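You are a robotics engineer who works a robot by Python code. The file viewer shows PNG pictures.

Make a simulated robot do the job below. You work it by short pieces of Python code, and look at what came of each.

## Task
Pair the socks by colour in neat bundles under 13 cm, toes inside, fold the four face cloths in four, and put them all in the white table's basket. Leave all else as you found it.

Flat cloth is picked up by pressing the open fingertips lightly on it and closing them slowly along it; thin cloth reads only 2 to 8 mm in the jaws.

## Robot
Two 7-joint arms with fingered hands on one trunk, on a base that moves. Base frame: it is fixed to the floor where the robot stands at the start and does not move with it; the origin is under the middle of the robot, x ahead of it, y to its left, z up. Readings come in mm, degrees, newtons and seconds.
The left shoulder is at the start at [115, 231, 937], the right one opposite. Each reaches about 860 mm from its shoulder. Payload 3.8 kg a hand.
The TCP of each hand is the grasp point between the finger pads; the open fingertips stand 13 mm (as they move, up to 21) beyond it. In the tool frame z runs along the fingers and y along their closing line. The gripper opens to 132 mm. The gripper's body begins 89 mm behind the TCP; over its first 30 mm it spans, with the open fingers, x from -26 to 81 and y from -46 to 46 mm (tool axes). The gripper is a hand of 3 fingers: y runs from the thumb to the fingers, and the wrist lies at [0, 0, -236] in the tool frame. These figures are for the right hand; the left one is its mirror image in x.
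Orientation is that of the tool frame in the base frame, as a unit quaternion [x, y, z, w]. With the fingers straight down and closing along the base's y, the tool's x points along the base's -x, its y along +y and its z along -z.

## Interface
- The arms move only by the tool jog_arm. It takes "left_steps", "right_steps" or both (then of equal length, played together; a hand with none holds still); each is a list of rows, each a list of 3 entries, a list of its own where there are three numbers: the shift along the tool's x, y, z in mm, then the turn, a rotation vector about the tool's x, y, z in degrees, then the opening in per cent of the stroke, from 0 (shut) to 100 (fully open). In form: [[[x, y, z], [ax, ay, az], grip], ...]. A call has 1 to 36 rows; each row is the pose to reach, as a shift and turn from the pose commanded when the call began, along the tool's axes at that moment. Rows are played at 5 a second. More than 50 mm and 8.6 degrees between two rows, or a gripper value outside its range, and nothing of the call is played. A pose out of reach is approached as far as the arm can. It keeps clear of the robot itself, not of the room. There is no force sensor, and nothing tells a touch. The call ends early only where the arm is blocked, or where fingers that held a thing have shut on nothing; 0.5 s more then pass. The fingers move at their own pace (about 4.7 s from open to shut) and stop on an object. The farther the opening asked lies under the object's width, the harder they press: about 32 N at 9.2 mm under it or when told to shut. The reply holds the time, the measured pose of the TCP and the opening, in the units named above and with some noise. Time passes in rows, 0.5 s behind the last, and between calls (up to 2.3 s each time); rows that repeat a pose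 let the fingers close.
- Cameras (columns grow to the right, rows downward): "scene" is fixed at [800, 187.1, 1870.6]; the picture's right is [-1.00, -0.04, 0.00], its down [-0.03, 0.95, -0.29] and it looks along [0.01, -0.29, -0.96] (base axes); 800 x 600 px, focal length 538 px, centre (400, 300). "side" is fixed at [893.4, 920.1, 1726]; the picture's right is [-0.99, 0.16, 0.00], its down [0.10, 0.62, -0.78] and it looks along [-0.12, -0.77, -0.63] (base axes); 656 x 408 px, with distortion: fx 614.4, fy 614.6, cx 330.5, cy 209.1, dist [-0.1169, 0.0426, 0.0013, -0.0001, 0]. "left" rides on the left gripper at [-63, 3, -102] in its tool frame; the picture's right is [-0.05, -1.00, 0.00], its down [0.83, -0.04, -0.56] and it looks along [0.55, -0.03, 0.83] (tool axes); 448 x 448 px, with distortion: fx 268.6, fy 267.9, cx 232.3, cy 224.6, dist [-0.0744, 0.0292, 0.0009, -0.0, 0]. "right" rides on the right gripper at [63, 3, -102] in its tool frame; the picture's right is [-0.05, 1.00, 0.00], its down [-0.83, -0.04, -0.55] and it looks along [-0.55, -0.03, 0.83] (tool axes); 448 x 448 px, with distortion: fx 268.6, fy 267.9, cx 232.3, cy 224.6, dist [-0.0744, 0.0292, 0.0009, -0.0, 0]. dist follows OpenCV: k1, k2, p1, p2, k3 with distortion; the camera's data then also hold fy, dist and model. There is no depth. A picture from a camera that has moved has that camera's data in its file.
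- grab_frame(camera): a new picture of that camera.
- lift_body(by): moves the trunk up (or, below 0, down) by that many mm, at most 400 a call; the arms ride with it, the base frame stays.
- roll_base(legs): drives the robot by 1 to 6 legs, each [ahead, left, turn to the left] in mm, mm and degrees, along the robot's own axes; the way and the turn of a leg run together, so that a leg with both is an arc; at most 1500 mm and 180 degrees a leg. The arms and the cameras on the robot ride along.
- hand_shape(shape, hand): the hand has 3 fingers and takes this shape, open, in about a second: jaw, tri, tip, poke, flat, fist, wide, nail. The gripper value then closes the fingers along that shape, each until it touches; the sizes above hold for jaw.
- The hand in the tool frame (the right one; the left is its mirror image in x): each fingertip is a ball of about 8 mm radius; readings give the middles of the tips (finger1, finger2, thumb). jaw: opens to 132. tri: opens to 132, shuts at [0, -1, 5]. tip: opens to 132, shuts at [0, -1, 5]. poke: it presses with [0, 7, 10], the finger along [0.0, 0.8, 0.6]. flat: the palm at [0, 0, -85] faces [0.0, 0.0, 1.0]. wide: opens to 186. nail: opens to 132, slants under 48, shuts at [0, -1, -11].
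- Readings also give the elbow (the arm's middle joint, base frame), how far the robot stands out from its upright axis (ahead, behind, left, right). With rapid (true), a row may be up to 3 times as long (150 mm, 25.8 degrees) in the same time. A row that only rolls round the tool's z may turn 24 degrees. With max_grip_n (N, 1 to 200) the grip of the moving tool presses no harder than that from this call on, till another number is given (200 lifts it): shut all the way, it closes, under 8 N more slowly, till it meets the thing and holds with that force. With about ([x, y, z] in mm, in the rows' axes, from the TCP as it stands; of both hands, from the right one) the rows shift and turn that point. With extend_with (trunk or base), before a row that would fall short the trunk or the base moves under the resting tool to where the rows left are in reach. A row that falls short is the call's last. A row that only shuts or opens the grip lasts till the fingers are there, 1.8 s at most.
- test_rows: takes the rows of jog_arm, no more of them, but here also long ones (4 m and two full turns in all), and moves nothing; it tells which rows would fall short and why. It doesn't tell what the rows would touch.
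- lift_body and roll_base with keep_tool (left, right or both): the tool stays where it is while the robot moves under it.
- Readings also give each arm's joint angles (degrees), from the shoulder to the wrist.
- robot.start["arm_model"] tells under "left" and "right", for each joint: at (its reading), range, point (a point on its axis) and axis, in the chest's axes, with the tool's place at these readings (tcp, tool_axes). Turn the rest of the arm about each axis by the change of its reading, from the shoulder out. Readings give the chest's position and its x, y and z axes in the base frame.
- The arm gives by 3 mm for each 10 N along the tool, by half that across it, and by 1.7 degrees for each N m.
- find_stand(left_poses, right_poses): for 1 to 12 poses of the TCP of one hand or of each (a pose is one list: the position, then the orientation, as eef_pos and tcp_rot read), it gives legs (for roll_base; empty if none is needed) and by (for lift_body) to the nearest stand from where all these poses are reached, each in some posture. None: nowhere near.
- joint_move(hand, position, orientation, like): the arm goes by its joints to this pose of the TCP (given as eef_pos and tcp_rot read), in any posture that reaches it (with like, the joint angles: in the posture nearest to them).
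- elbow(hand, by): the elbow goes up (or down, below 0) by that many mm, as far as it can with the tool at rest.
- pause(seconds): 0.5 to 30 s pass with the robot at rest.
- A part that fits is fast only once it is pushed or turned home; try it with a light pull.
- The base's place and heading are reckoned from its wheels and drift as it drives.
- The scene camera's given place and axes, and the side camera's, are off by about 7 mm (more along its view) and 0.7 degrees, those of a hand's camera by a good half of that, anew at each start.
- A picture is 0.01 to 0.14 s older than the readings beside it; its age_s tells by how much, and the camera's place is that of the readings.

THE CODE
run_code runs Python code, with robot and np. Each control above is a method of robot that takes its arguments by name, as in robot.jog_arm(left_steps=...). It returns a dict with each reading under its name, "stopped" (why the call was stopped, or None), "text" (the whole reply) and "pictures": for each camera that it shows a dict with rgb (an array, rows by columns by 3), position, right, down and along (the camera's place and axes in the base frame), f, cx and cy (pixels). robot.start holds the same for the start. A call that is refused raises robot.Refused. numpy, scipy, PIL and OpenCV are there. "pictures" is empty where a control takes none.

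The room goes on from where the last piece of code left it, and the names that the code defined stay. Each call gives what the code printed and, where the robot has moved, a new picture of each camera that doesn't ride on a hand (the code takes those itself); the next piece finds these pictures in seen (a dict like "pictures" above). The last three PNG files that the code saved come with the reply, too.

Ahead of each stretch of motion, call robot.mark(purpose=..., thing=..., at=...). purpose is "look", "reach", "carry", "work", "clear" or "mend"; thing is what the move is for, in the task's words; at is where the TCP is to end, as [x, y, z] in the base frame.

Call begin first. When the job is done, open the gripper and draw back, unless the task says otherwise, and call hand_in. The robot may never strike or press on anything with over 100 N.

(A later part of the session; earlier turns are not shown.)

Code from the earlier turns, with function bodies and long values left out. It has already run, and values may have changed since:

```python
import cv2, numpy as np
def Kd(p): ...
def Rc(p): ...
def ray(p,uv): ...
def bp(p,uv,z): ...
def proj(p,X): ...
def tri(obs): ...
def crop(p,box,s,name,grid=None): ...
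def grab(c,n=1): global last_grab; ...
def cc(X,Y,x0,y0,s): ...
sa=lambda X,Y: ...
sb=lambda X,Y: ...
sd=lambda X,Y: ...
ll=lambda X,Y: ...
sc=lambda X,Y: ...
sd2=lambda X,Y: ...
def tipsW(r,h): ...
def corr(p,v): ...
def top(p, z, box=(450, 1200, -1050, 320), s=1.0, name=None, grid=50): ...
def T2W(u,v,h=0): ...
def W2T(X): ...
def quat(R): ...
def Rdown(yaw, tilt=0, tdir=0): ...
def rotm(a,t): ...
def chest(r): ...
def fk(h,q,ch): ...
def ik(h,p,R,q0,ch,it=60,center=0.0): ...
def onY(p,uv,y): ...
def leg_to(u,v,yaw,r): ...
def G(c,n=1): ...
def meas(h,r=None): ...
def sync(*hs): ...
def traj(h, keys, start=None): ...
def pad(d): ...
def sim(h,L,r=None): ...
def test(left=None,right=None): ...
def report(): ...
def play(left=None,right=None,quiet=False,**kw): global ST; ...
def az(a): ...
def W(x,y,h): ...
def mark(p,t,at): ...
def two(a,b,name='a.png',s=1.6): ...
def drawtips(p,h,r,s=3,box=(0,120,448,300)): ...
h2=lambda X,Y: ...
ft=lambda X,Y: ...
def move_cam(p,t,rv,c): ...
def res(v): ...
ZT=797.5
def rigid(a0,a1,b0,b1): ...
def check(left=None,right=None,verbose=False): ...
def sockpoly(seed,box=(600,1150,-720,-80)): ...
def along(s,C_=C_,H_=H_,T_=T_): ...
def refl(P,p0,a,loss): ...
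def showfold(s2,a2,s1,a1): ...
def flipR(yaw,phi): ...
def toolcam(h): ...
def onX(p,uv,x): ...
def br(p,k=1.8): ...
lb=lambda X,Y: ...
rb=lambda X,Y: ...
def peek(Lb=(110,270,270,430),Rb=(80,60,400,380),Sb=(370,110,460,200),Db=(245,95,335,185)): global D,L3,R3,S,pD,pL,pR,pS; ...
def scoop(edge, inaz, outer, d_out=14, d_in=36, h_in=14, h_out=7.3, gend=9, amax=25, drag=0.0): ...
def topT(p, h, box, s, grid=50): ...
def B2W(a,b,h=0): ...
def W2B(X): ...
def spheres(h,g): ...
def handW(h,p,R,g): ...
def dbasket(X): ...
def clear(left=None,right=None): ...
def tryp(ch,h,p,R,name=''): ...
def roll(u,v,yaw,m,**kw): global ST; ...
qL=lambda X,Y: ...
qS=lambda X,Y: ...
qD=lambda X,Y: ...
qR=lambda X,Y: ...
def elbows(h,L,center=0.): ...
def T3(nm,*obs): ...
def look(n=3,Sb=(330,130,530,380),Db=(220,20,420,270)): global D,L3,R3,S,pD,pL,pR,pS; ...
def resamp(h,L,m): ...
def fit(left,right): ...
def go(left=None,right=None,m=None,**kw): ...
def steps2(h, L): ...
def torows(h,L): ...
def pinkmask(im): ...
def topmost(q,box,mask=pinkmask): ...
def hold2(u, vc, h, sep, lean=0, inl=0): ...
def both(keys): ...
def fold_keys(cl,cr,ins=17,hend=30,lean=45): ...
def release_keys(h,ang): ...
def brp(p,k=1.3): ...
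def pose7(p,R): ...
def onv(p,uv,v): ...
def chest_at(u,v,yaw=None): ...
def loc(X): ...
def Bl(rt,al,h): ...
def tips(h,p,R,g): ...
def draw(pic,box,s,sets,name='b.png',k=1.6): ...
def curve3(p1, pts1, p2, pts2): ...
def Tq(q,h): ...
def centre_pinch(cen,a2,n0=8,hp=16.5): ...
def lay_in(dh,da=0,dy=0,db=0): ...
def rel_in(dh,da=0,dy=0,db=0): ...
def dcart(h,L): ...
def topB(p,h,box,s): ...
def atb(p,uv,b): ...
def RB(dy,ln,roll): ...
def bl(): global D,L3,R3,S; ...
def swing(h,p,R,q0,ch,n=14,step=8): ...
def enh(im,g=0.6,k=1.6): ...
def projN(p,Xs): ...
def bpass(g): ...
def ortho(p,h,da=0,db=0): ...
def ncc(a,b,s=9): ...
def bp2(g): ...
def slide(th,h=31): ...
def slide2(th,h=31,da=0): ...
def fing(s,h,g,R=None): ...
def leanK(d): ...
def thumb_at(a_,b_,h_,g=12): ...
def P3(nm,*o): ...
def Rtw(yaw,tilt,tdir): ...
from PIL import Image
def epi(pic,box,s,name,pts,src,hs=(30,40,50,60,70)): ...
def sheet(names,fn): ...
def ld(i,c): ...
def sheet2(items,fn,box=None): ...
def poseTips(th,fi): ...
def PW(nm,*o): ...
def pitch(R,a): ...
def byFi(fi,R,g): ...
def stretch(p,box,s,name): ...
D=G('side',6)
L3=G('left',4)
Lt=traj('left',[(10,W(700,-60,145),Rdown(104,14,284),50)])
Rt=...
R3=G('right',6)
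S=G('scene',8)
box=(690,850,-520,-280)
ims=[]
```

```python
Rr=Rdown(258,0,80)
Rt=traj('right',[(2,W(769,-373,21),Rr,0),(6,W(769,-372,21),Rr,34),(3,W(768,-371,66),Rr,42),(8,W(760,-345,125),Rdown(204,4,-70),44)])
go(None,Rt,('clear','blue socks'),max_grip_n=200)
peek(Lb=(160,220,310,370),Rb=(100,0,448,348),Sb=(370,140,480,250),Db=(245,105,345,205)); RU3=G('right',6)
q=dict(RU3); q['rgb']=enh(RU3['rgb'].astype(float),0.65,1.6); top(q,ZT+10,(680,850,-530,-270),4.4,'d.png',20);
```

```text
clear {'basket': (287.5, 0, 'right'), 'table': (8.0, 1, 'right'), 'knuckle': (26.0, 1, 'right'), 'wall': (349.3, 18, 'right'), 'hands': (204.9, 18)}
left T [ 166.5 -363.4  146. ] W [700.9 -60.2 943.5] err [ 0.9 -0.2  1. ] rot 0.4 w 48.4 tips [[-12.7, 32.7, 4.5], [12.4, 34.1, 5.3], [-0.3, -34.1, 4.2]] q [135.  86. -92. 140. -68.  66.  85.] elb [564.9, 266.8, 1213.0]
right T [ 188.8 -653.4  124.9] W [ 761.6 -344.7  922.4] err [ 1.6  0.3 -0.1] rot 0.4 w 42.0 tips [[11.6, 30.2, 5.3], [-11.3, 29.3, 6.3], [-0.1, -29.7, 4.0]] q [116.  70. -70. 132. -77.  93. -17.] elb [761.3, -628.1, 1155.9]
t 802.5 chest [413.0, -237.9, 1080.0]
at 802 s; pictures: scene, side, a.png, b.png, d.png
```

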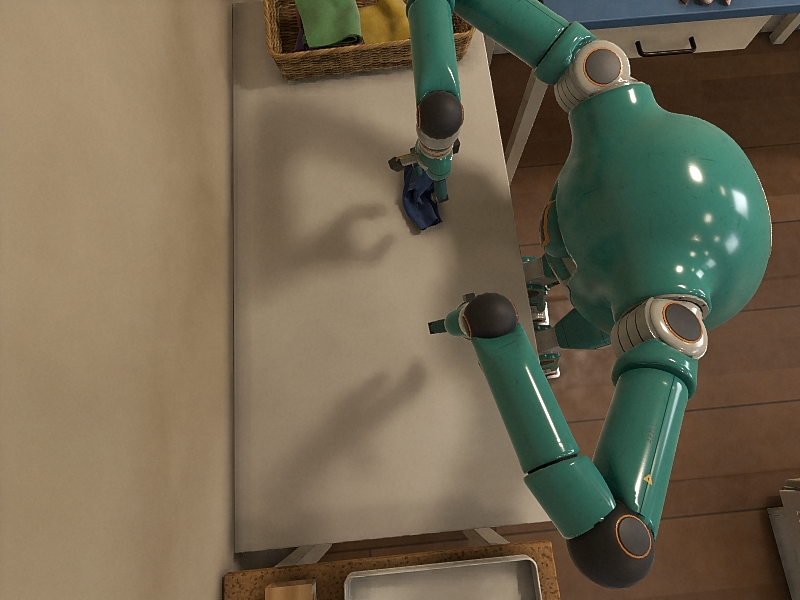

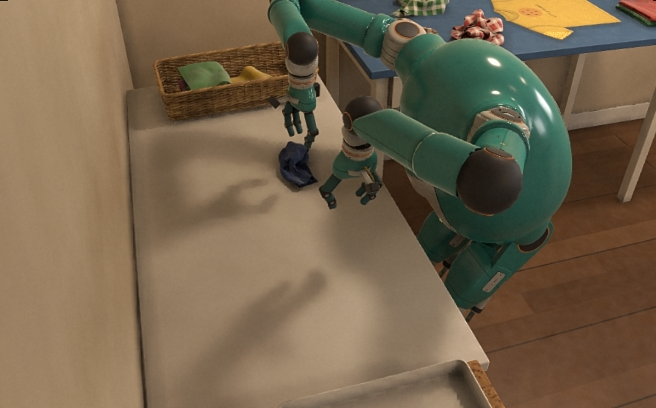

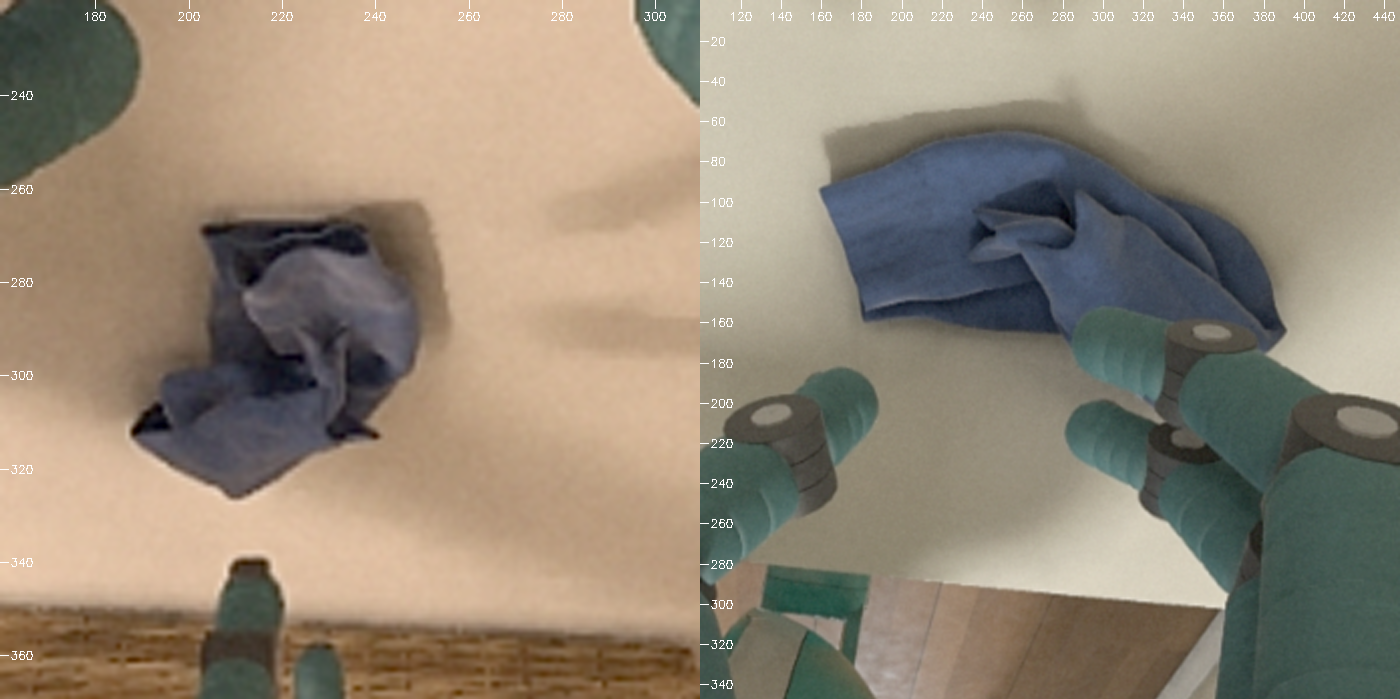

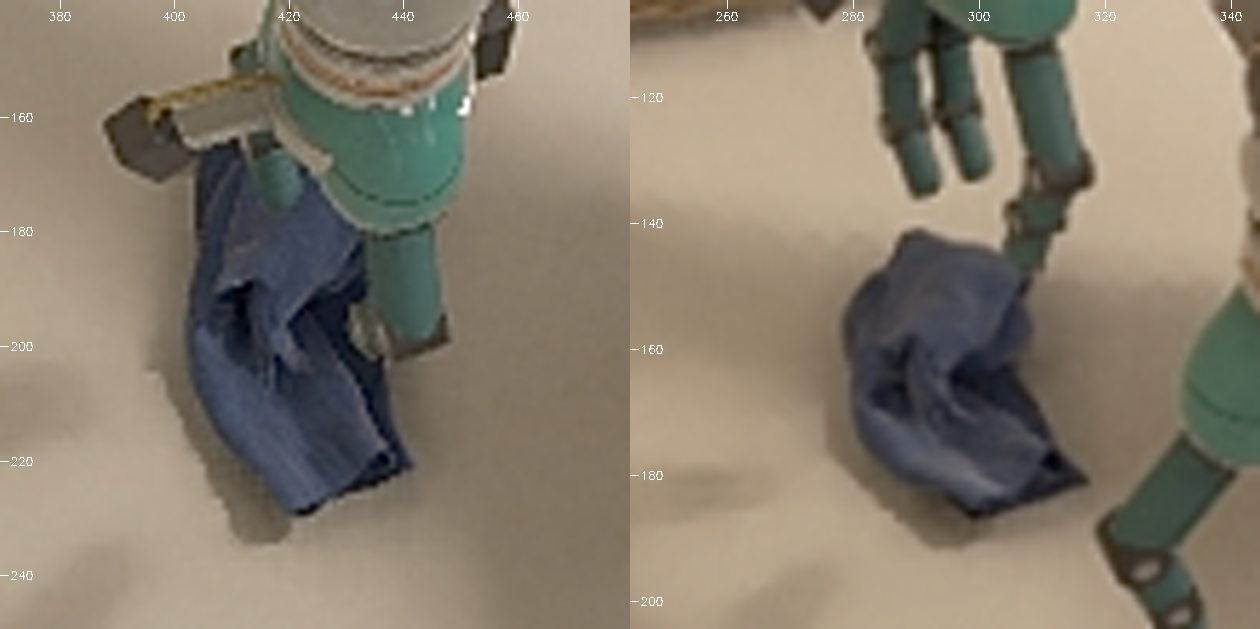

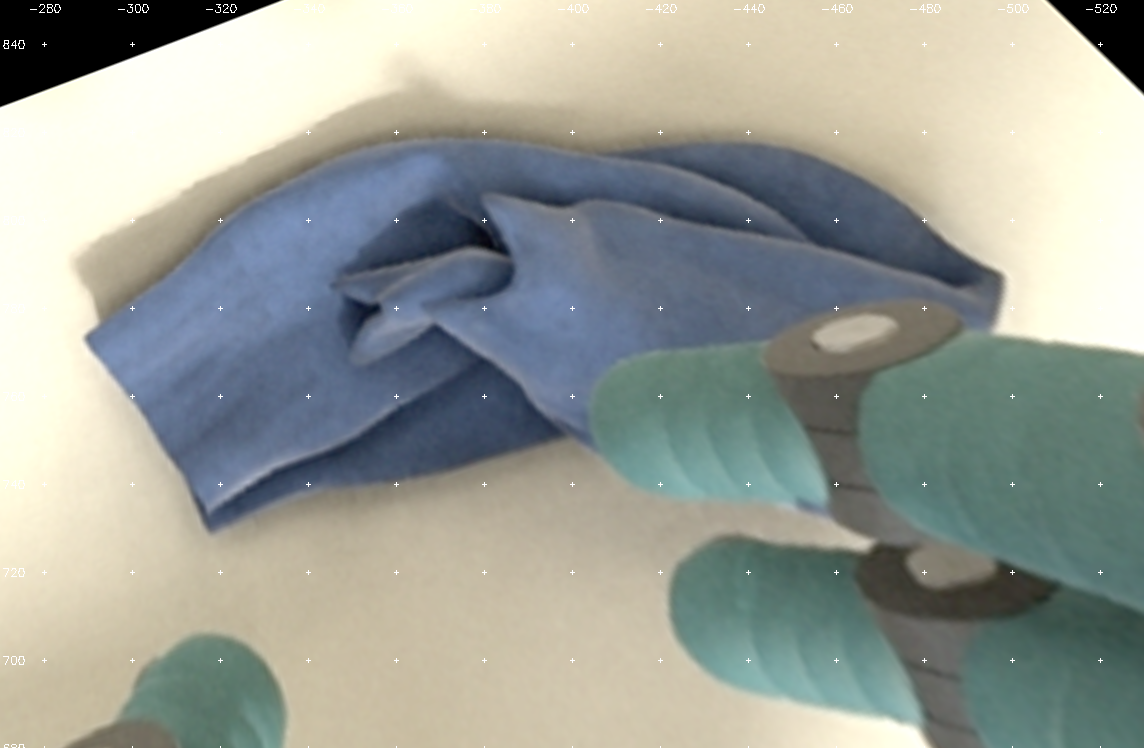

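```python
PW('outer rim near',(RU3,pR(863,320)),(S,pS(413,466)),(D,pD(1087,481)),(L3,pL(203,230)))
PW('inner rim near',(RU3,pR(866,309)),(S,pS(392,452)),(D,pD(1060,452)))
PW('rim far',(RU3,pR(821,189)),(S,pS(297,514)),(D,pD(972,517)))
PW('inner horn a',(RU3,pR(975,209)),(S,pS(268,388)))
PW('inner horn b',(RU3,pR(971,258)),(S,pS(305,374)))
PW('outer horn far',(RU3,pR(1076,190)),(S,pS(214,297)),(L3,pL(380,436)))
PW('outer horn near',(RU3,pR(1020,245)),(S,pS(290,327)))
PW('nose far',(RU3,pR(1286,331)),(L3,pL(237,497)),(D,pD(910,230)))
PW('nose near',(L3,pL(131,433)),(D,pD(1030,300)))
print(bp(L3,pL(131,433),ZT+10).round())
crop(enh(RU3['rgb'].astype(float),0.65,1.6),(150,50,400,200),5.5,'d.png',10)
```

```text
outer rim near [ 728. -318.] 8 [1.0, 1.1, 1.4, 1.2]
inner rim near [ 738. -318.] 22 [0.8, 1.1, 0.3]
rim far [ 774. -292.] 15 [1.5, 3.4, 2.8]
inner horn a [ 786. -345.] 17 [1.2, 1.2]
inner horn b [ 771. -349.] 23 [0.1, 0.1]
outer horn far [ 806. -369.] 46 [1.2, 1.2, 2.1]
outer horn near [ 779. -364.] 28 [2.9, 2.9]
nose far [ 783. -487.] 25 [5.9, 4.6, 2.8]
nose near [ 731. -434.] 24 [7.3, 7.3]
[ 731. -480.  808.]
at 802 s; pictures: d.png
```

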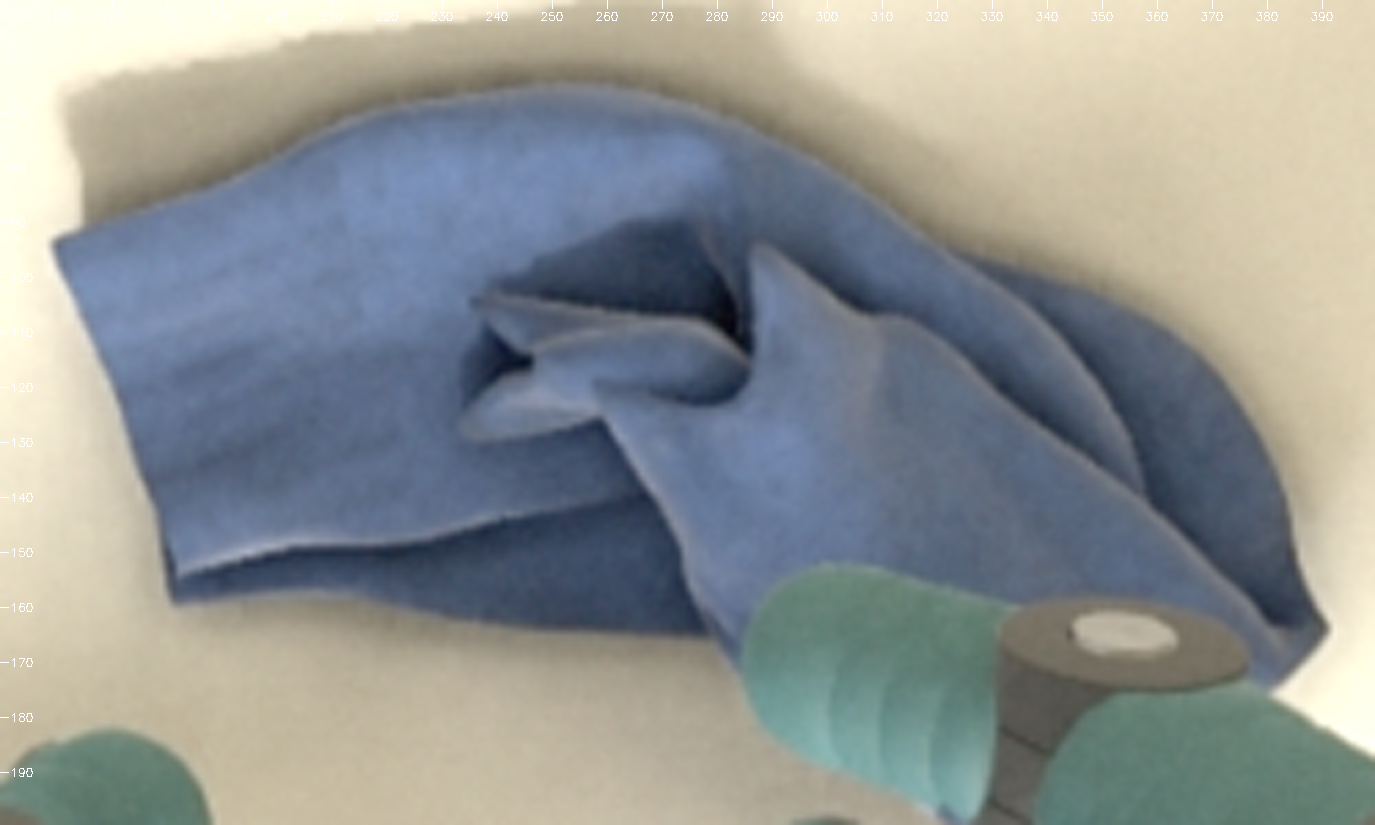

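```python
SC=scoop(W(753,-305.5,0),-63,'thumb',d_out=14,d_in=34,h_in=17.5,h_out=8.4)
p0,R0_,g0=SC[0]; print(p0-[0,0,ZT],g0,len(SC),[(x-[0,0,ZT]).round() for x in tips('right',p0,R0_,g0)])
Rt=traj('right',[(4,p0+np.array([0,-2,40]),R0_,g0),(2,p0+np.array([0,0,10]),R0_,g0),(2,p0,R0_,g0)])
elbows('right',Rt+SC)
go(None,Rt+SC,('reach','blue socks'),max_grip_n=12)
peek(Lb=(160,220,310,370),Rb=(100,60,420,380),Sb=(370,140,480,250),Db=(245,105,345,205))
```

```text
[ 757.2 -313.7   17.1] 32.35498950977269 11 [array([ 779., -330.,   16.]), array([ 758., -341.,   16.]), array([ 747., -293.,    8.])]
right lowest elbow 8 [ 196.5 -874.8  298.5] [109.  55. -82. 131. -96.  92.  -9.] max err 0.0
clear {'basket': (327.9, 0, 'right'), 'table': (-0.3, 7, 'right'), 'knuckle': (11.3, 14, 'right'), 'wall': (350.5, 0, 'right'), 'hands': (123.9, 14)}
left T [ 166.1 -363.   145.8] W [700.5 -59.9 943.3] err [0.5 0.1 0.8] rot 0.4 w 48.4 tips [[-12.7, 32.7, 4.5], [12.4, 34.1, 5.3], [-0.3, -34.1, 4.2]] q [135.  86. -92. 140. -68.  66.  85.] elb [564.9, 267.0, 1211.1]
right T [ 193.3 -633.1   16.6] W [ 763.4 -323.9  814.1] err [ 1.1 -0.2 -0.4] rot 0.3 w 7.0 tips [[12.3, 8.4, 3.5], [-11.7, 8.2, 4.1], [-0.5, -5.7, 1.0]] q [112.  49. -86. 129. -97. 100.  -5.] elb [807.9, -528.1, 1097.2]
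t 806.8 chest [413.3, -237.6, 1078.2]
at 807 s; pictures: scene, side, a.png, b.png
```

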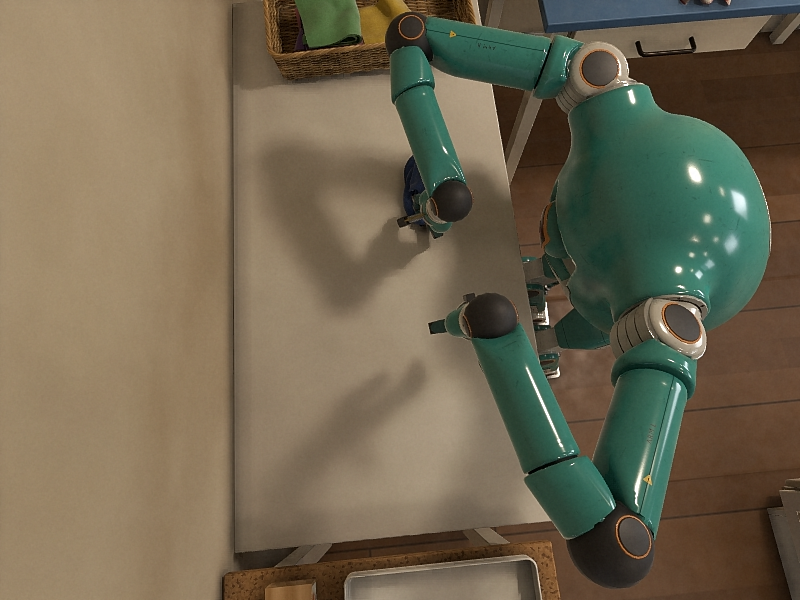

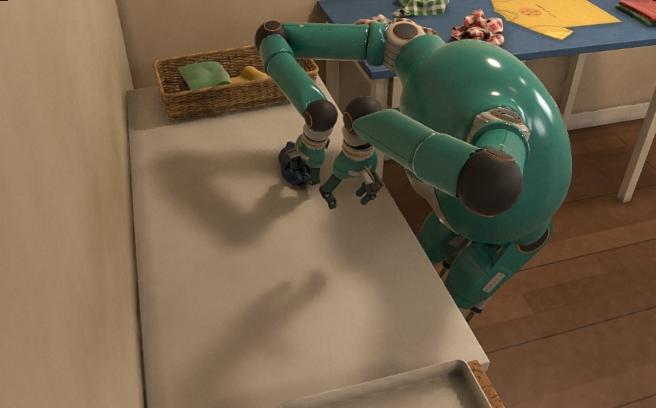

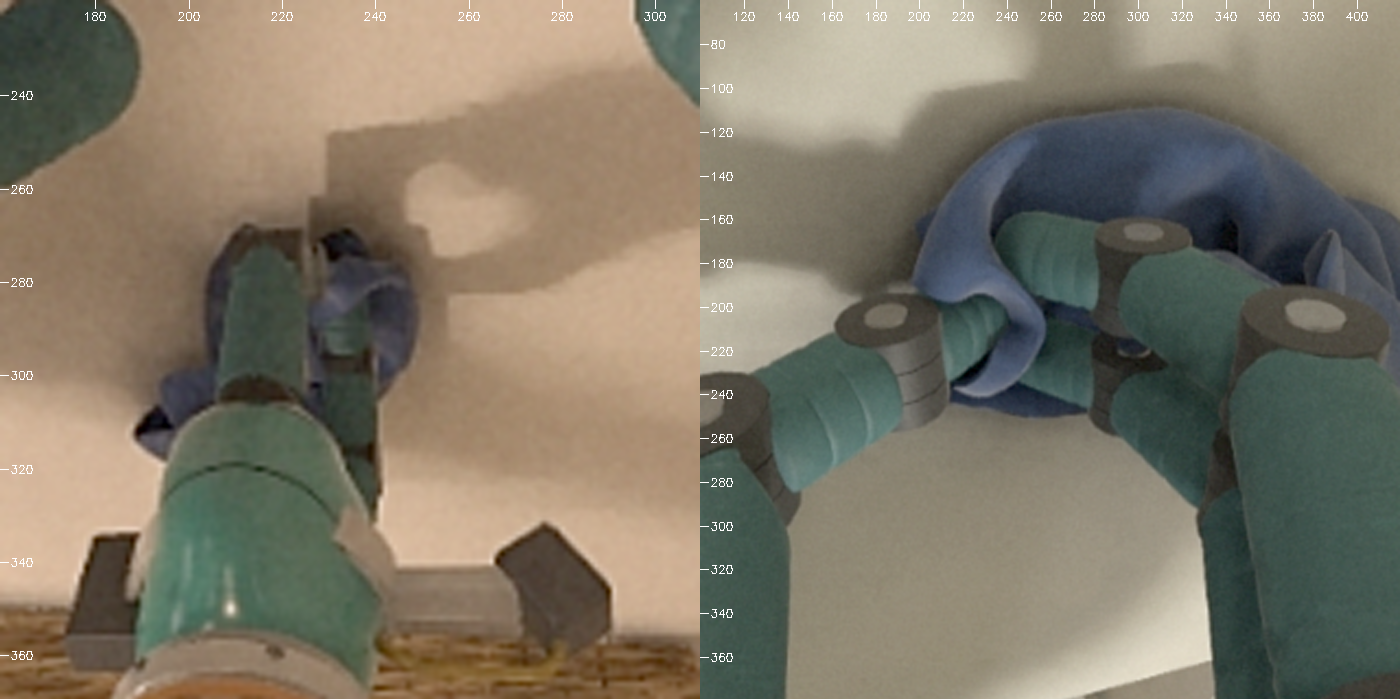

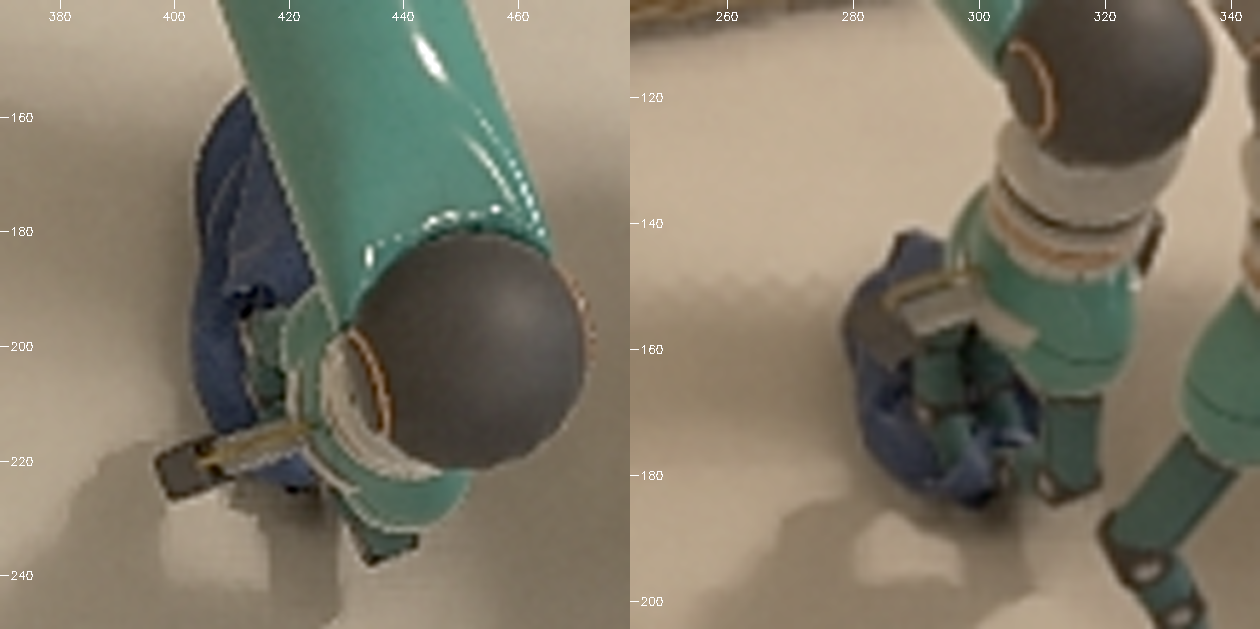

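```python
Rt=traj('right',[(4,W(767,-338,46),Rdown(204,6,-65),0)])
go(None,Rt,('work','blue socks'))
peek(Lb=(160,220,310,370),Rb=(100,60,420,380),Sb=(370,140,480,250),Db=(245,105,345,205))
```

```text
clear {'basket': (331.2, 3, 'right'), 'table': (7.5, 0, 'right'), 'knuckle': (20.0, 0, 'right'), 'wall': (343.2, 3, 'right'), 'hands': (138.4, 0)}
left T [ 166.3 -363.   145.8] W [700.6 -59.8 943.3] err [0.6 0.2 0.8] rot 0.3 w 48.4 tips [[-12.7, 32.7, 4.5], [12.4, 34.1, 5.3], [-0.3, -34.1, 4.2]] q [135.  86. -92. 140. -68.  66.  85.] elb [564.3, 266.9, 1211.1]
right T [ 196.8 -647.7   45.7] W [ 768.8 -337.9  843.2] err [ 1.8  0.1 -0.3] rot 0.3 w 3.2 tips [[12.4, 7.4, 4.1], [-11.6, 7.5, 3.4], [0.2, -6.0, 1.6]] q [109.  65. -77. 132. -90.  89. -14.] elb [778.0, -611.0, 1113.1]
t 808.1 chest [413.4, -237.5, 1078.2]
at 808 s; pictures: scene, side, a.png, b.png
```

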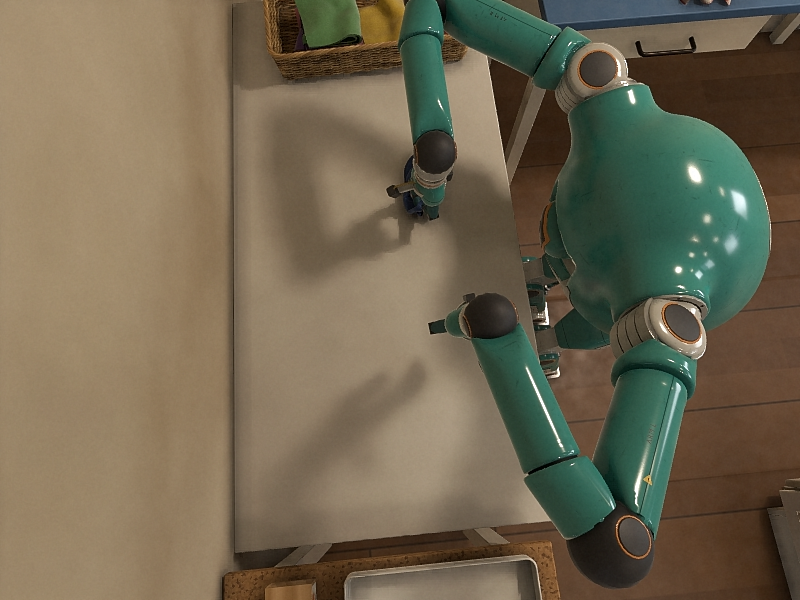

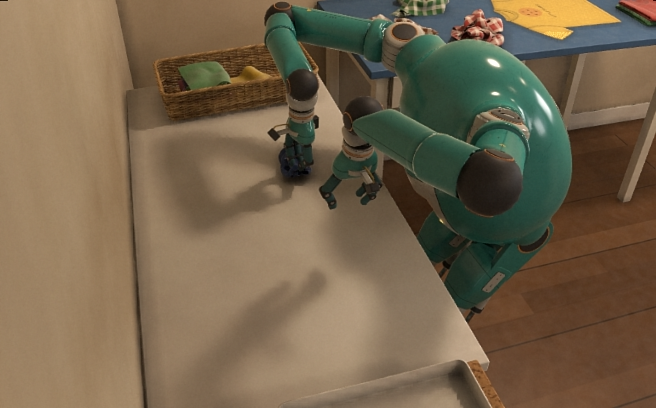

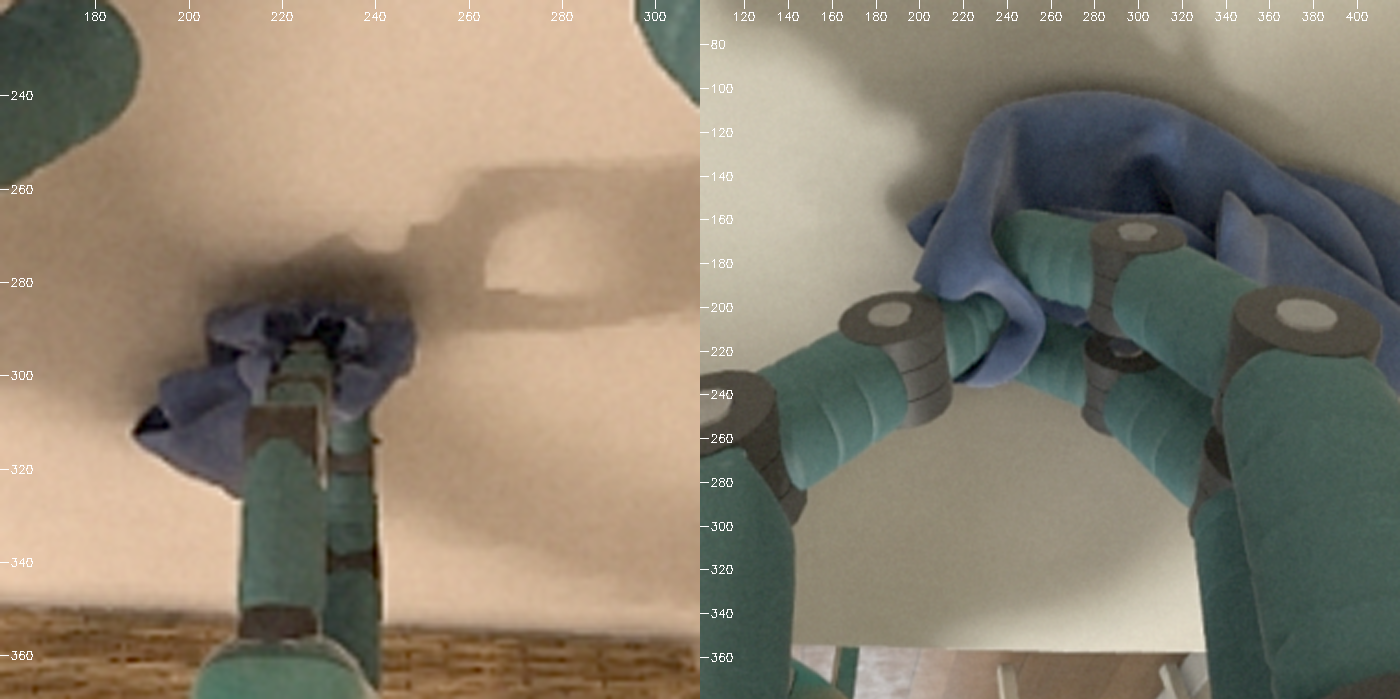

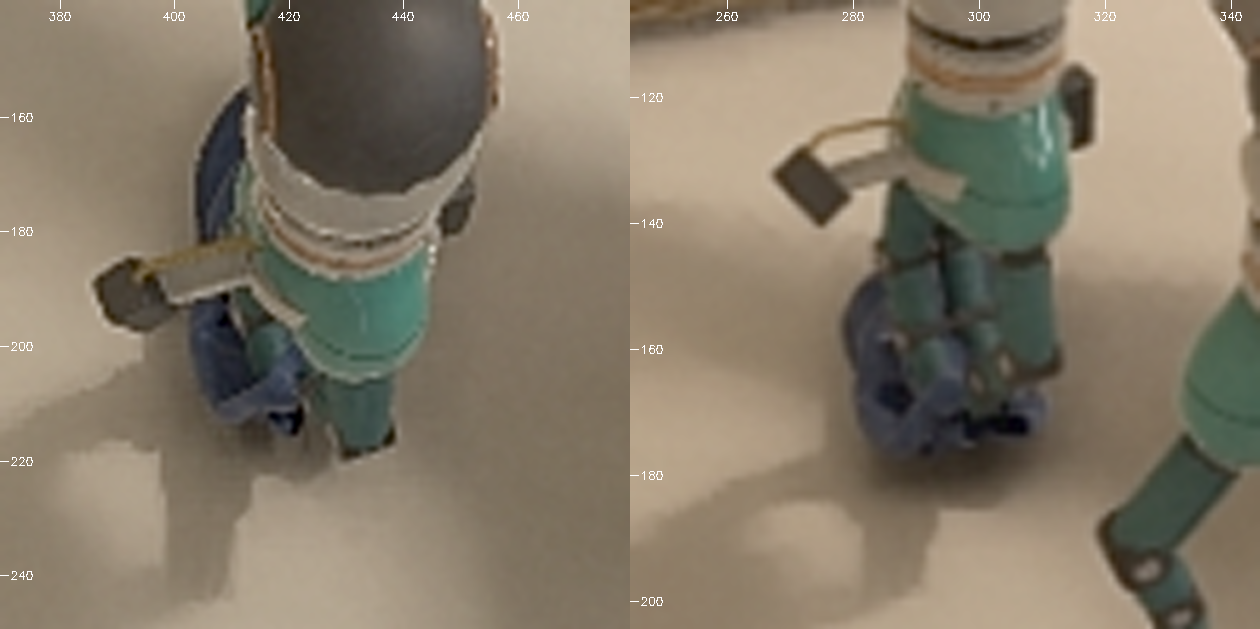

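```python
Rt=traj('right',[(3,W(773,-360,78),Rdown(196,8,104),0),(3,W(778,-408,94),Rdown(188,30,98),0),(4,W(779,-462,74),Rdown(180,54,90),0),(2,W(779,-478,60),Rdown(178,60,88),0)])
elbows('right',Rt)
go(None,Rt,('work','blue socks'),max_grip_n=25)
peek(Lb=(160,220,310,370),Rb=(80,20,420,360),Sb=(370,120,480,230),Db=(245,95,345,195))
```

```text
right lowest elbow 0 [ 151.5 -942.6  319.6] [107.  70. -75. 133. -88.  85. -16.] max err 0.0
clear {'basket': (44.2, 11, 'right'), 'table': (35.8, 11, 'right'), 'knuckle': (35.8, 11, 'right'), 'wall': (332.9, 3, 'right'), 'hands': (215.9, 0)}
left T [ 166.2 -363.1  145.9] W [700.6 -59.9 943.4] err [0.6 0.1 0.9] rot 0.4 w 48.4 tips [[-12.7, 32.7, 4.5], [12.4, 34.1, 5.3], [-0.3, -34.1, 4.2]] q [135.  86. -92. 140. -68.  66.  85.] elb [565.2, 267.1, 1212.9]
right T [ 190.3 -788.1   59.4] W [ 781.  -478.   856.9] err [ 2.   0.  -0.6] rot 0.2 w 1.6 tips [[12.4, 7.4, 4.1], [-11.4, 5.3, 3.9], [0.4, -3.7, 1.7]] q [  78.  114.  -89.  118.   -3.   48. -120.] elb [561.9, -769.0, 1168.2]
t 811.0 chest [413.1, -237.9, 1079.9]
at 811 s; pictures: scene, side, a.png, b.png
```

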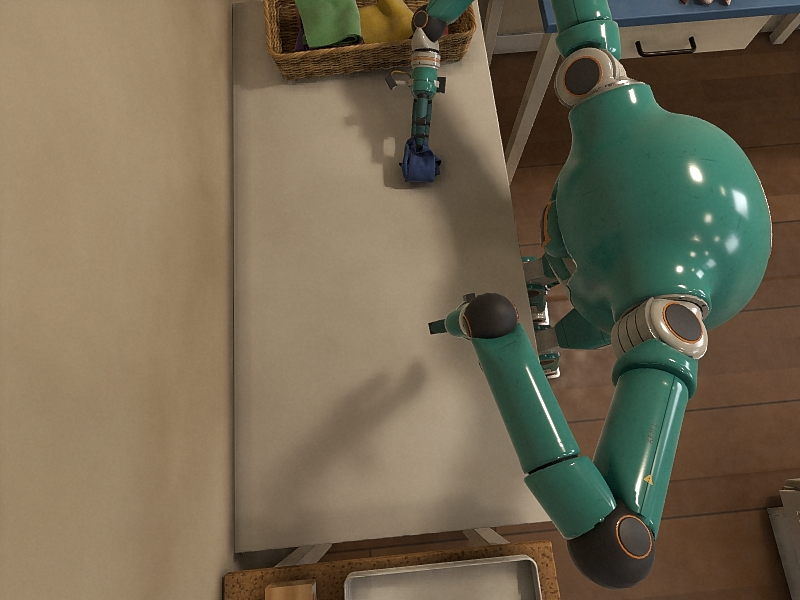

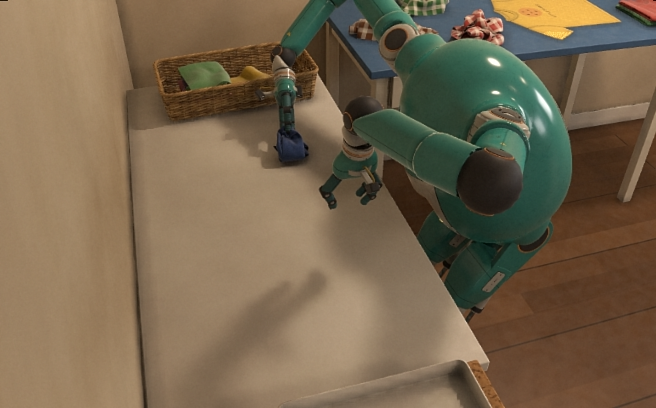

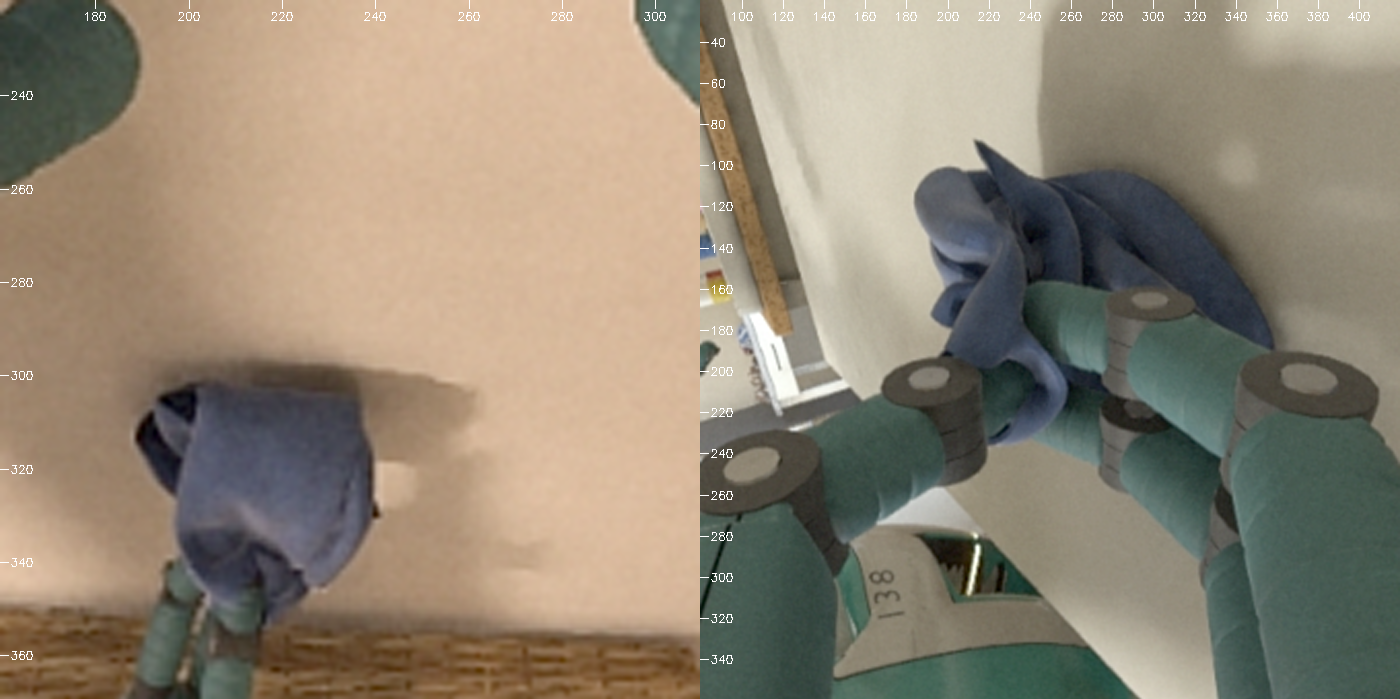

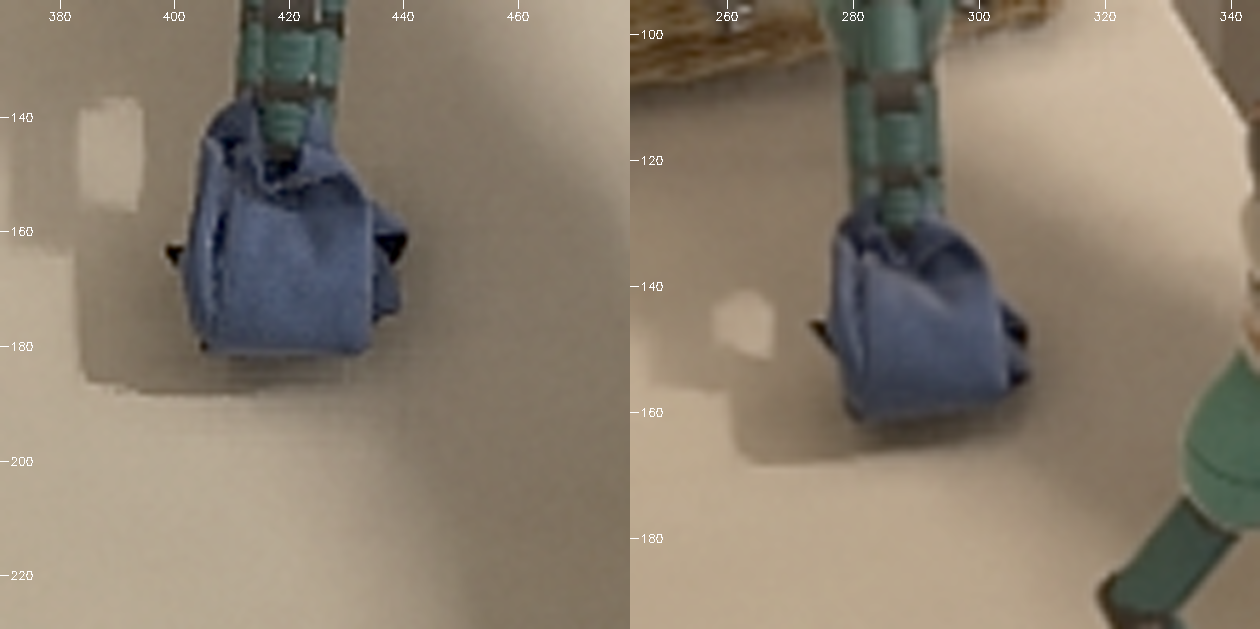

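```python
PW('horn',(R3,pR(976,140)),(S,pS(165,246)),(D,pD(811,322)),(L3,pL(381,517)))
PW('horn base',(R3,pR(1005,175)),(S,pS(187,256)),(D,pD(833,340)))
PW('leg far edge',(R3,pR(945,168)),(S,pS(186,262)),(D,pD(833,320)))
PW('loop far',(S,pS(203,350)),(D,pD(850,415)),(L3,pL(359,398)))
PW('loop near',(S,pS(368,350)),(D,pD(1008,398)),(L3,pL(200,386)))
PW('nose near',(S,pS(408,240)),(D,pD(1028,332)),(L3,pL(136,430)))
PW('nose near inner',(S,pS(400,310)),(D,pD(1028,378)),(L3,pL(157,398)))
PW('nose far',(R3,pR(1275,345)),(S,pS(240,100)))
print([bp(R3,pR(1275,345),ZT+h).round() for h in (5,15)],[bp(R3,pR(1125,172),ZT+h).round() for h in (5,15)])
R3=G('right',6); crop(enh(R3['rgb'].astype(float),0.6,2.0),(160,60,380,260),5.4,'d.png',10)
```

```text
horn [ 826. -438.] 46 [1.7, 1.0, 1.4, 2.2]
horn base [ 817. -437.] 37 [2.0, 1.8, 1.7]
leg far edge [ 818. -428.] 50 [0.1, 0.5, 0.6]
loop far [ 812. -415.] 11 [1.2, 2.0, 1.7]
loop near [ 747. -413.] 16 [0.2, 0.8, 0.9]
nose near [ 732. -463.] 15 [0.6, 1.0, 1.5]
nose near inner [ 735. -433.] 13 [0.2, 2.3, 2.2]
nose far [ 797. -516.] 29 [3.7, 3.7]
[array([ 780., -500.,  802.]), array([ 786., -507.,  812.])] [array([ 813., -445.,  802.]), array([ 815., -457.,  812.])]
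at 811 s; pictures: d.png
```

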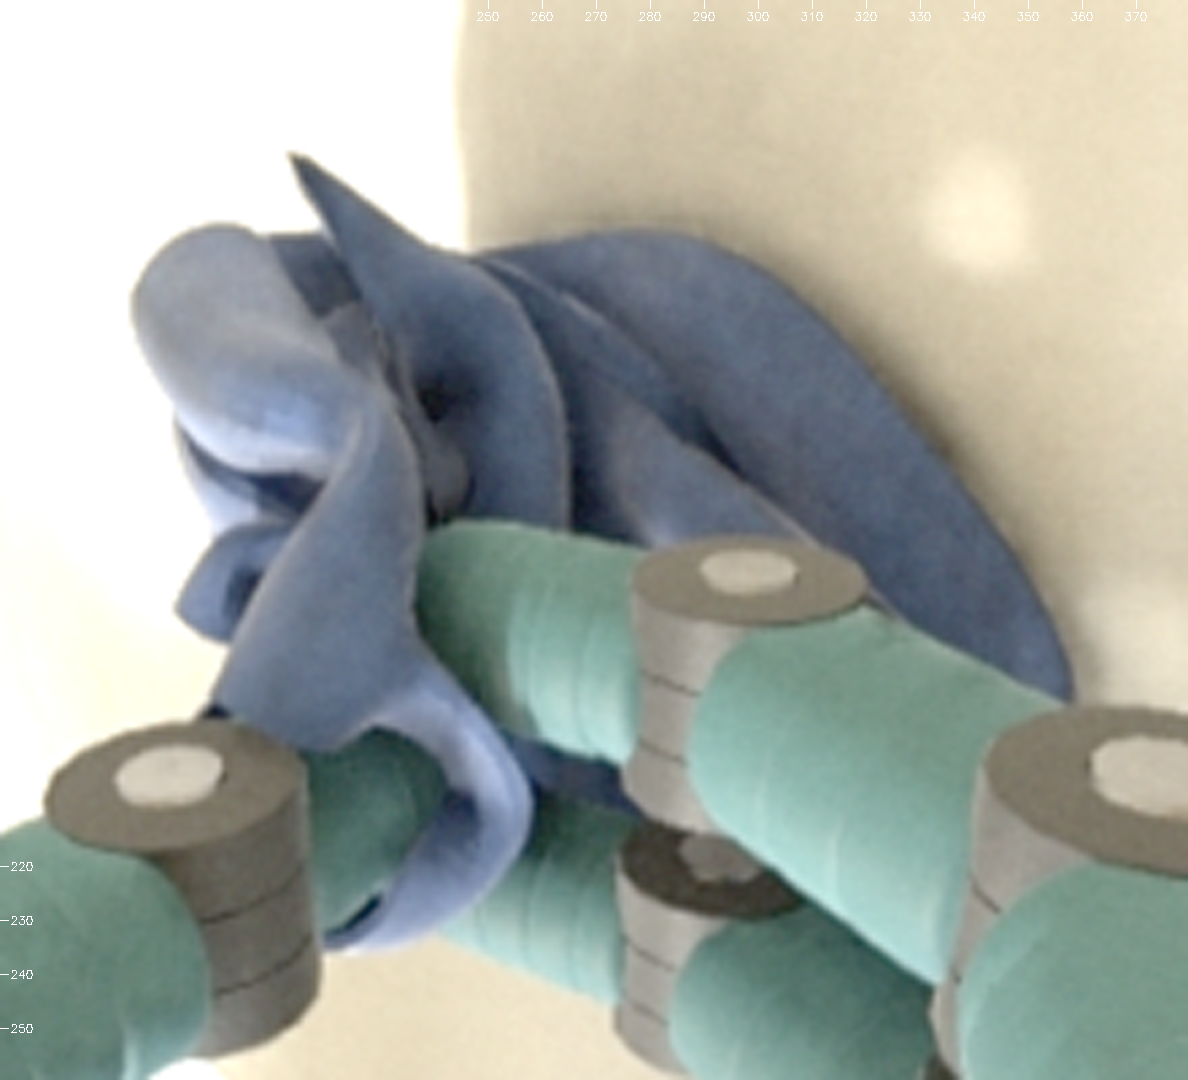

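```python
Rt=traj('right',[(2,W(779,-464,74),Rdown(180,53,90),0),(4,W(778,-416,94),Rdown(187,30,97),0),(3,W(775,-370,78),Rdown(193,8,103),0),(3,W(772,-342,42),Rdown(198,10,-72),0),(2,W(771,-334,22),Rdown(199,20,-71),0)])
go(None,Rt,('mend','blue socks'))
peek(Lb=(160,220,310,370),Rb=(100,60,448,408),Sb=(370,130,480,240),Db=(245,105,345,205))
```

```text
clear {'basket': (66.5, 0, 'right'), 'table': (5.9, 13, 'right'), 'knuckle': (17.4, 13, 'right'), 'wall': (332.9, 8, 'right'), 'hands': (134.9, 13)}
left T [ 166.1 -363.   146.1] W [700.4 -59.9 943.6] err [0.4 0.1 1.1] rot 0.4 w 48.4 tips [[-12.7, 32.7, 4.5], [12.4, 34.1, 5.3], [-0.3, -34.1, 4.2]] q [135.  86. -92. 140. -68.  66.  85.] elb [565.2, 267.1, 1212.9]
right T [ 201.3 -644.3   21.6] W [ 772.8 -334.   819.1] err [ 1.8 -0.  -0.4] rot 0.5 w 1.6 tips [[12.2, 5.4, 4.8], [-11.4, 5.3, 3.9], [0.4, -3.7, 1.7]] q [109.  51. -83. 127. -95. 101.  -2.] elb [803.9, -545.9, 1090.9]
t 814.4 chest [413.1, -237.8, 1079.4]
at 814 s; pictures: scene, side, a.png, b.png
```

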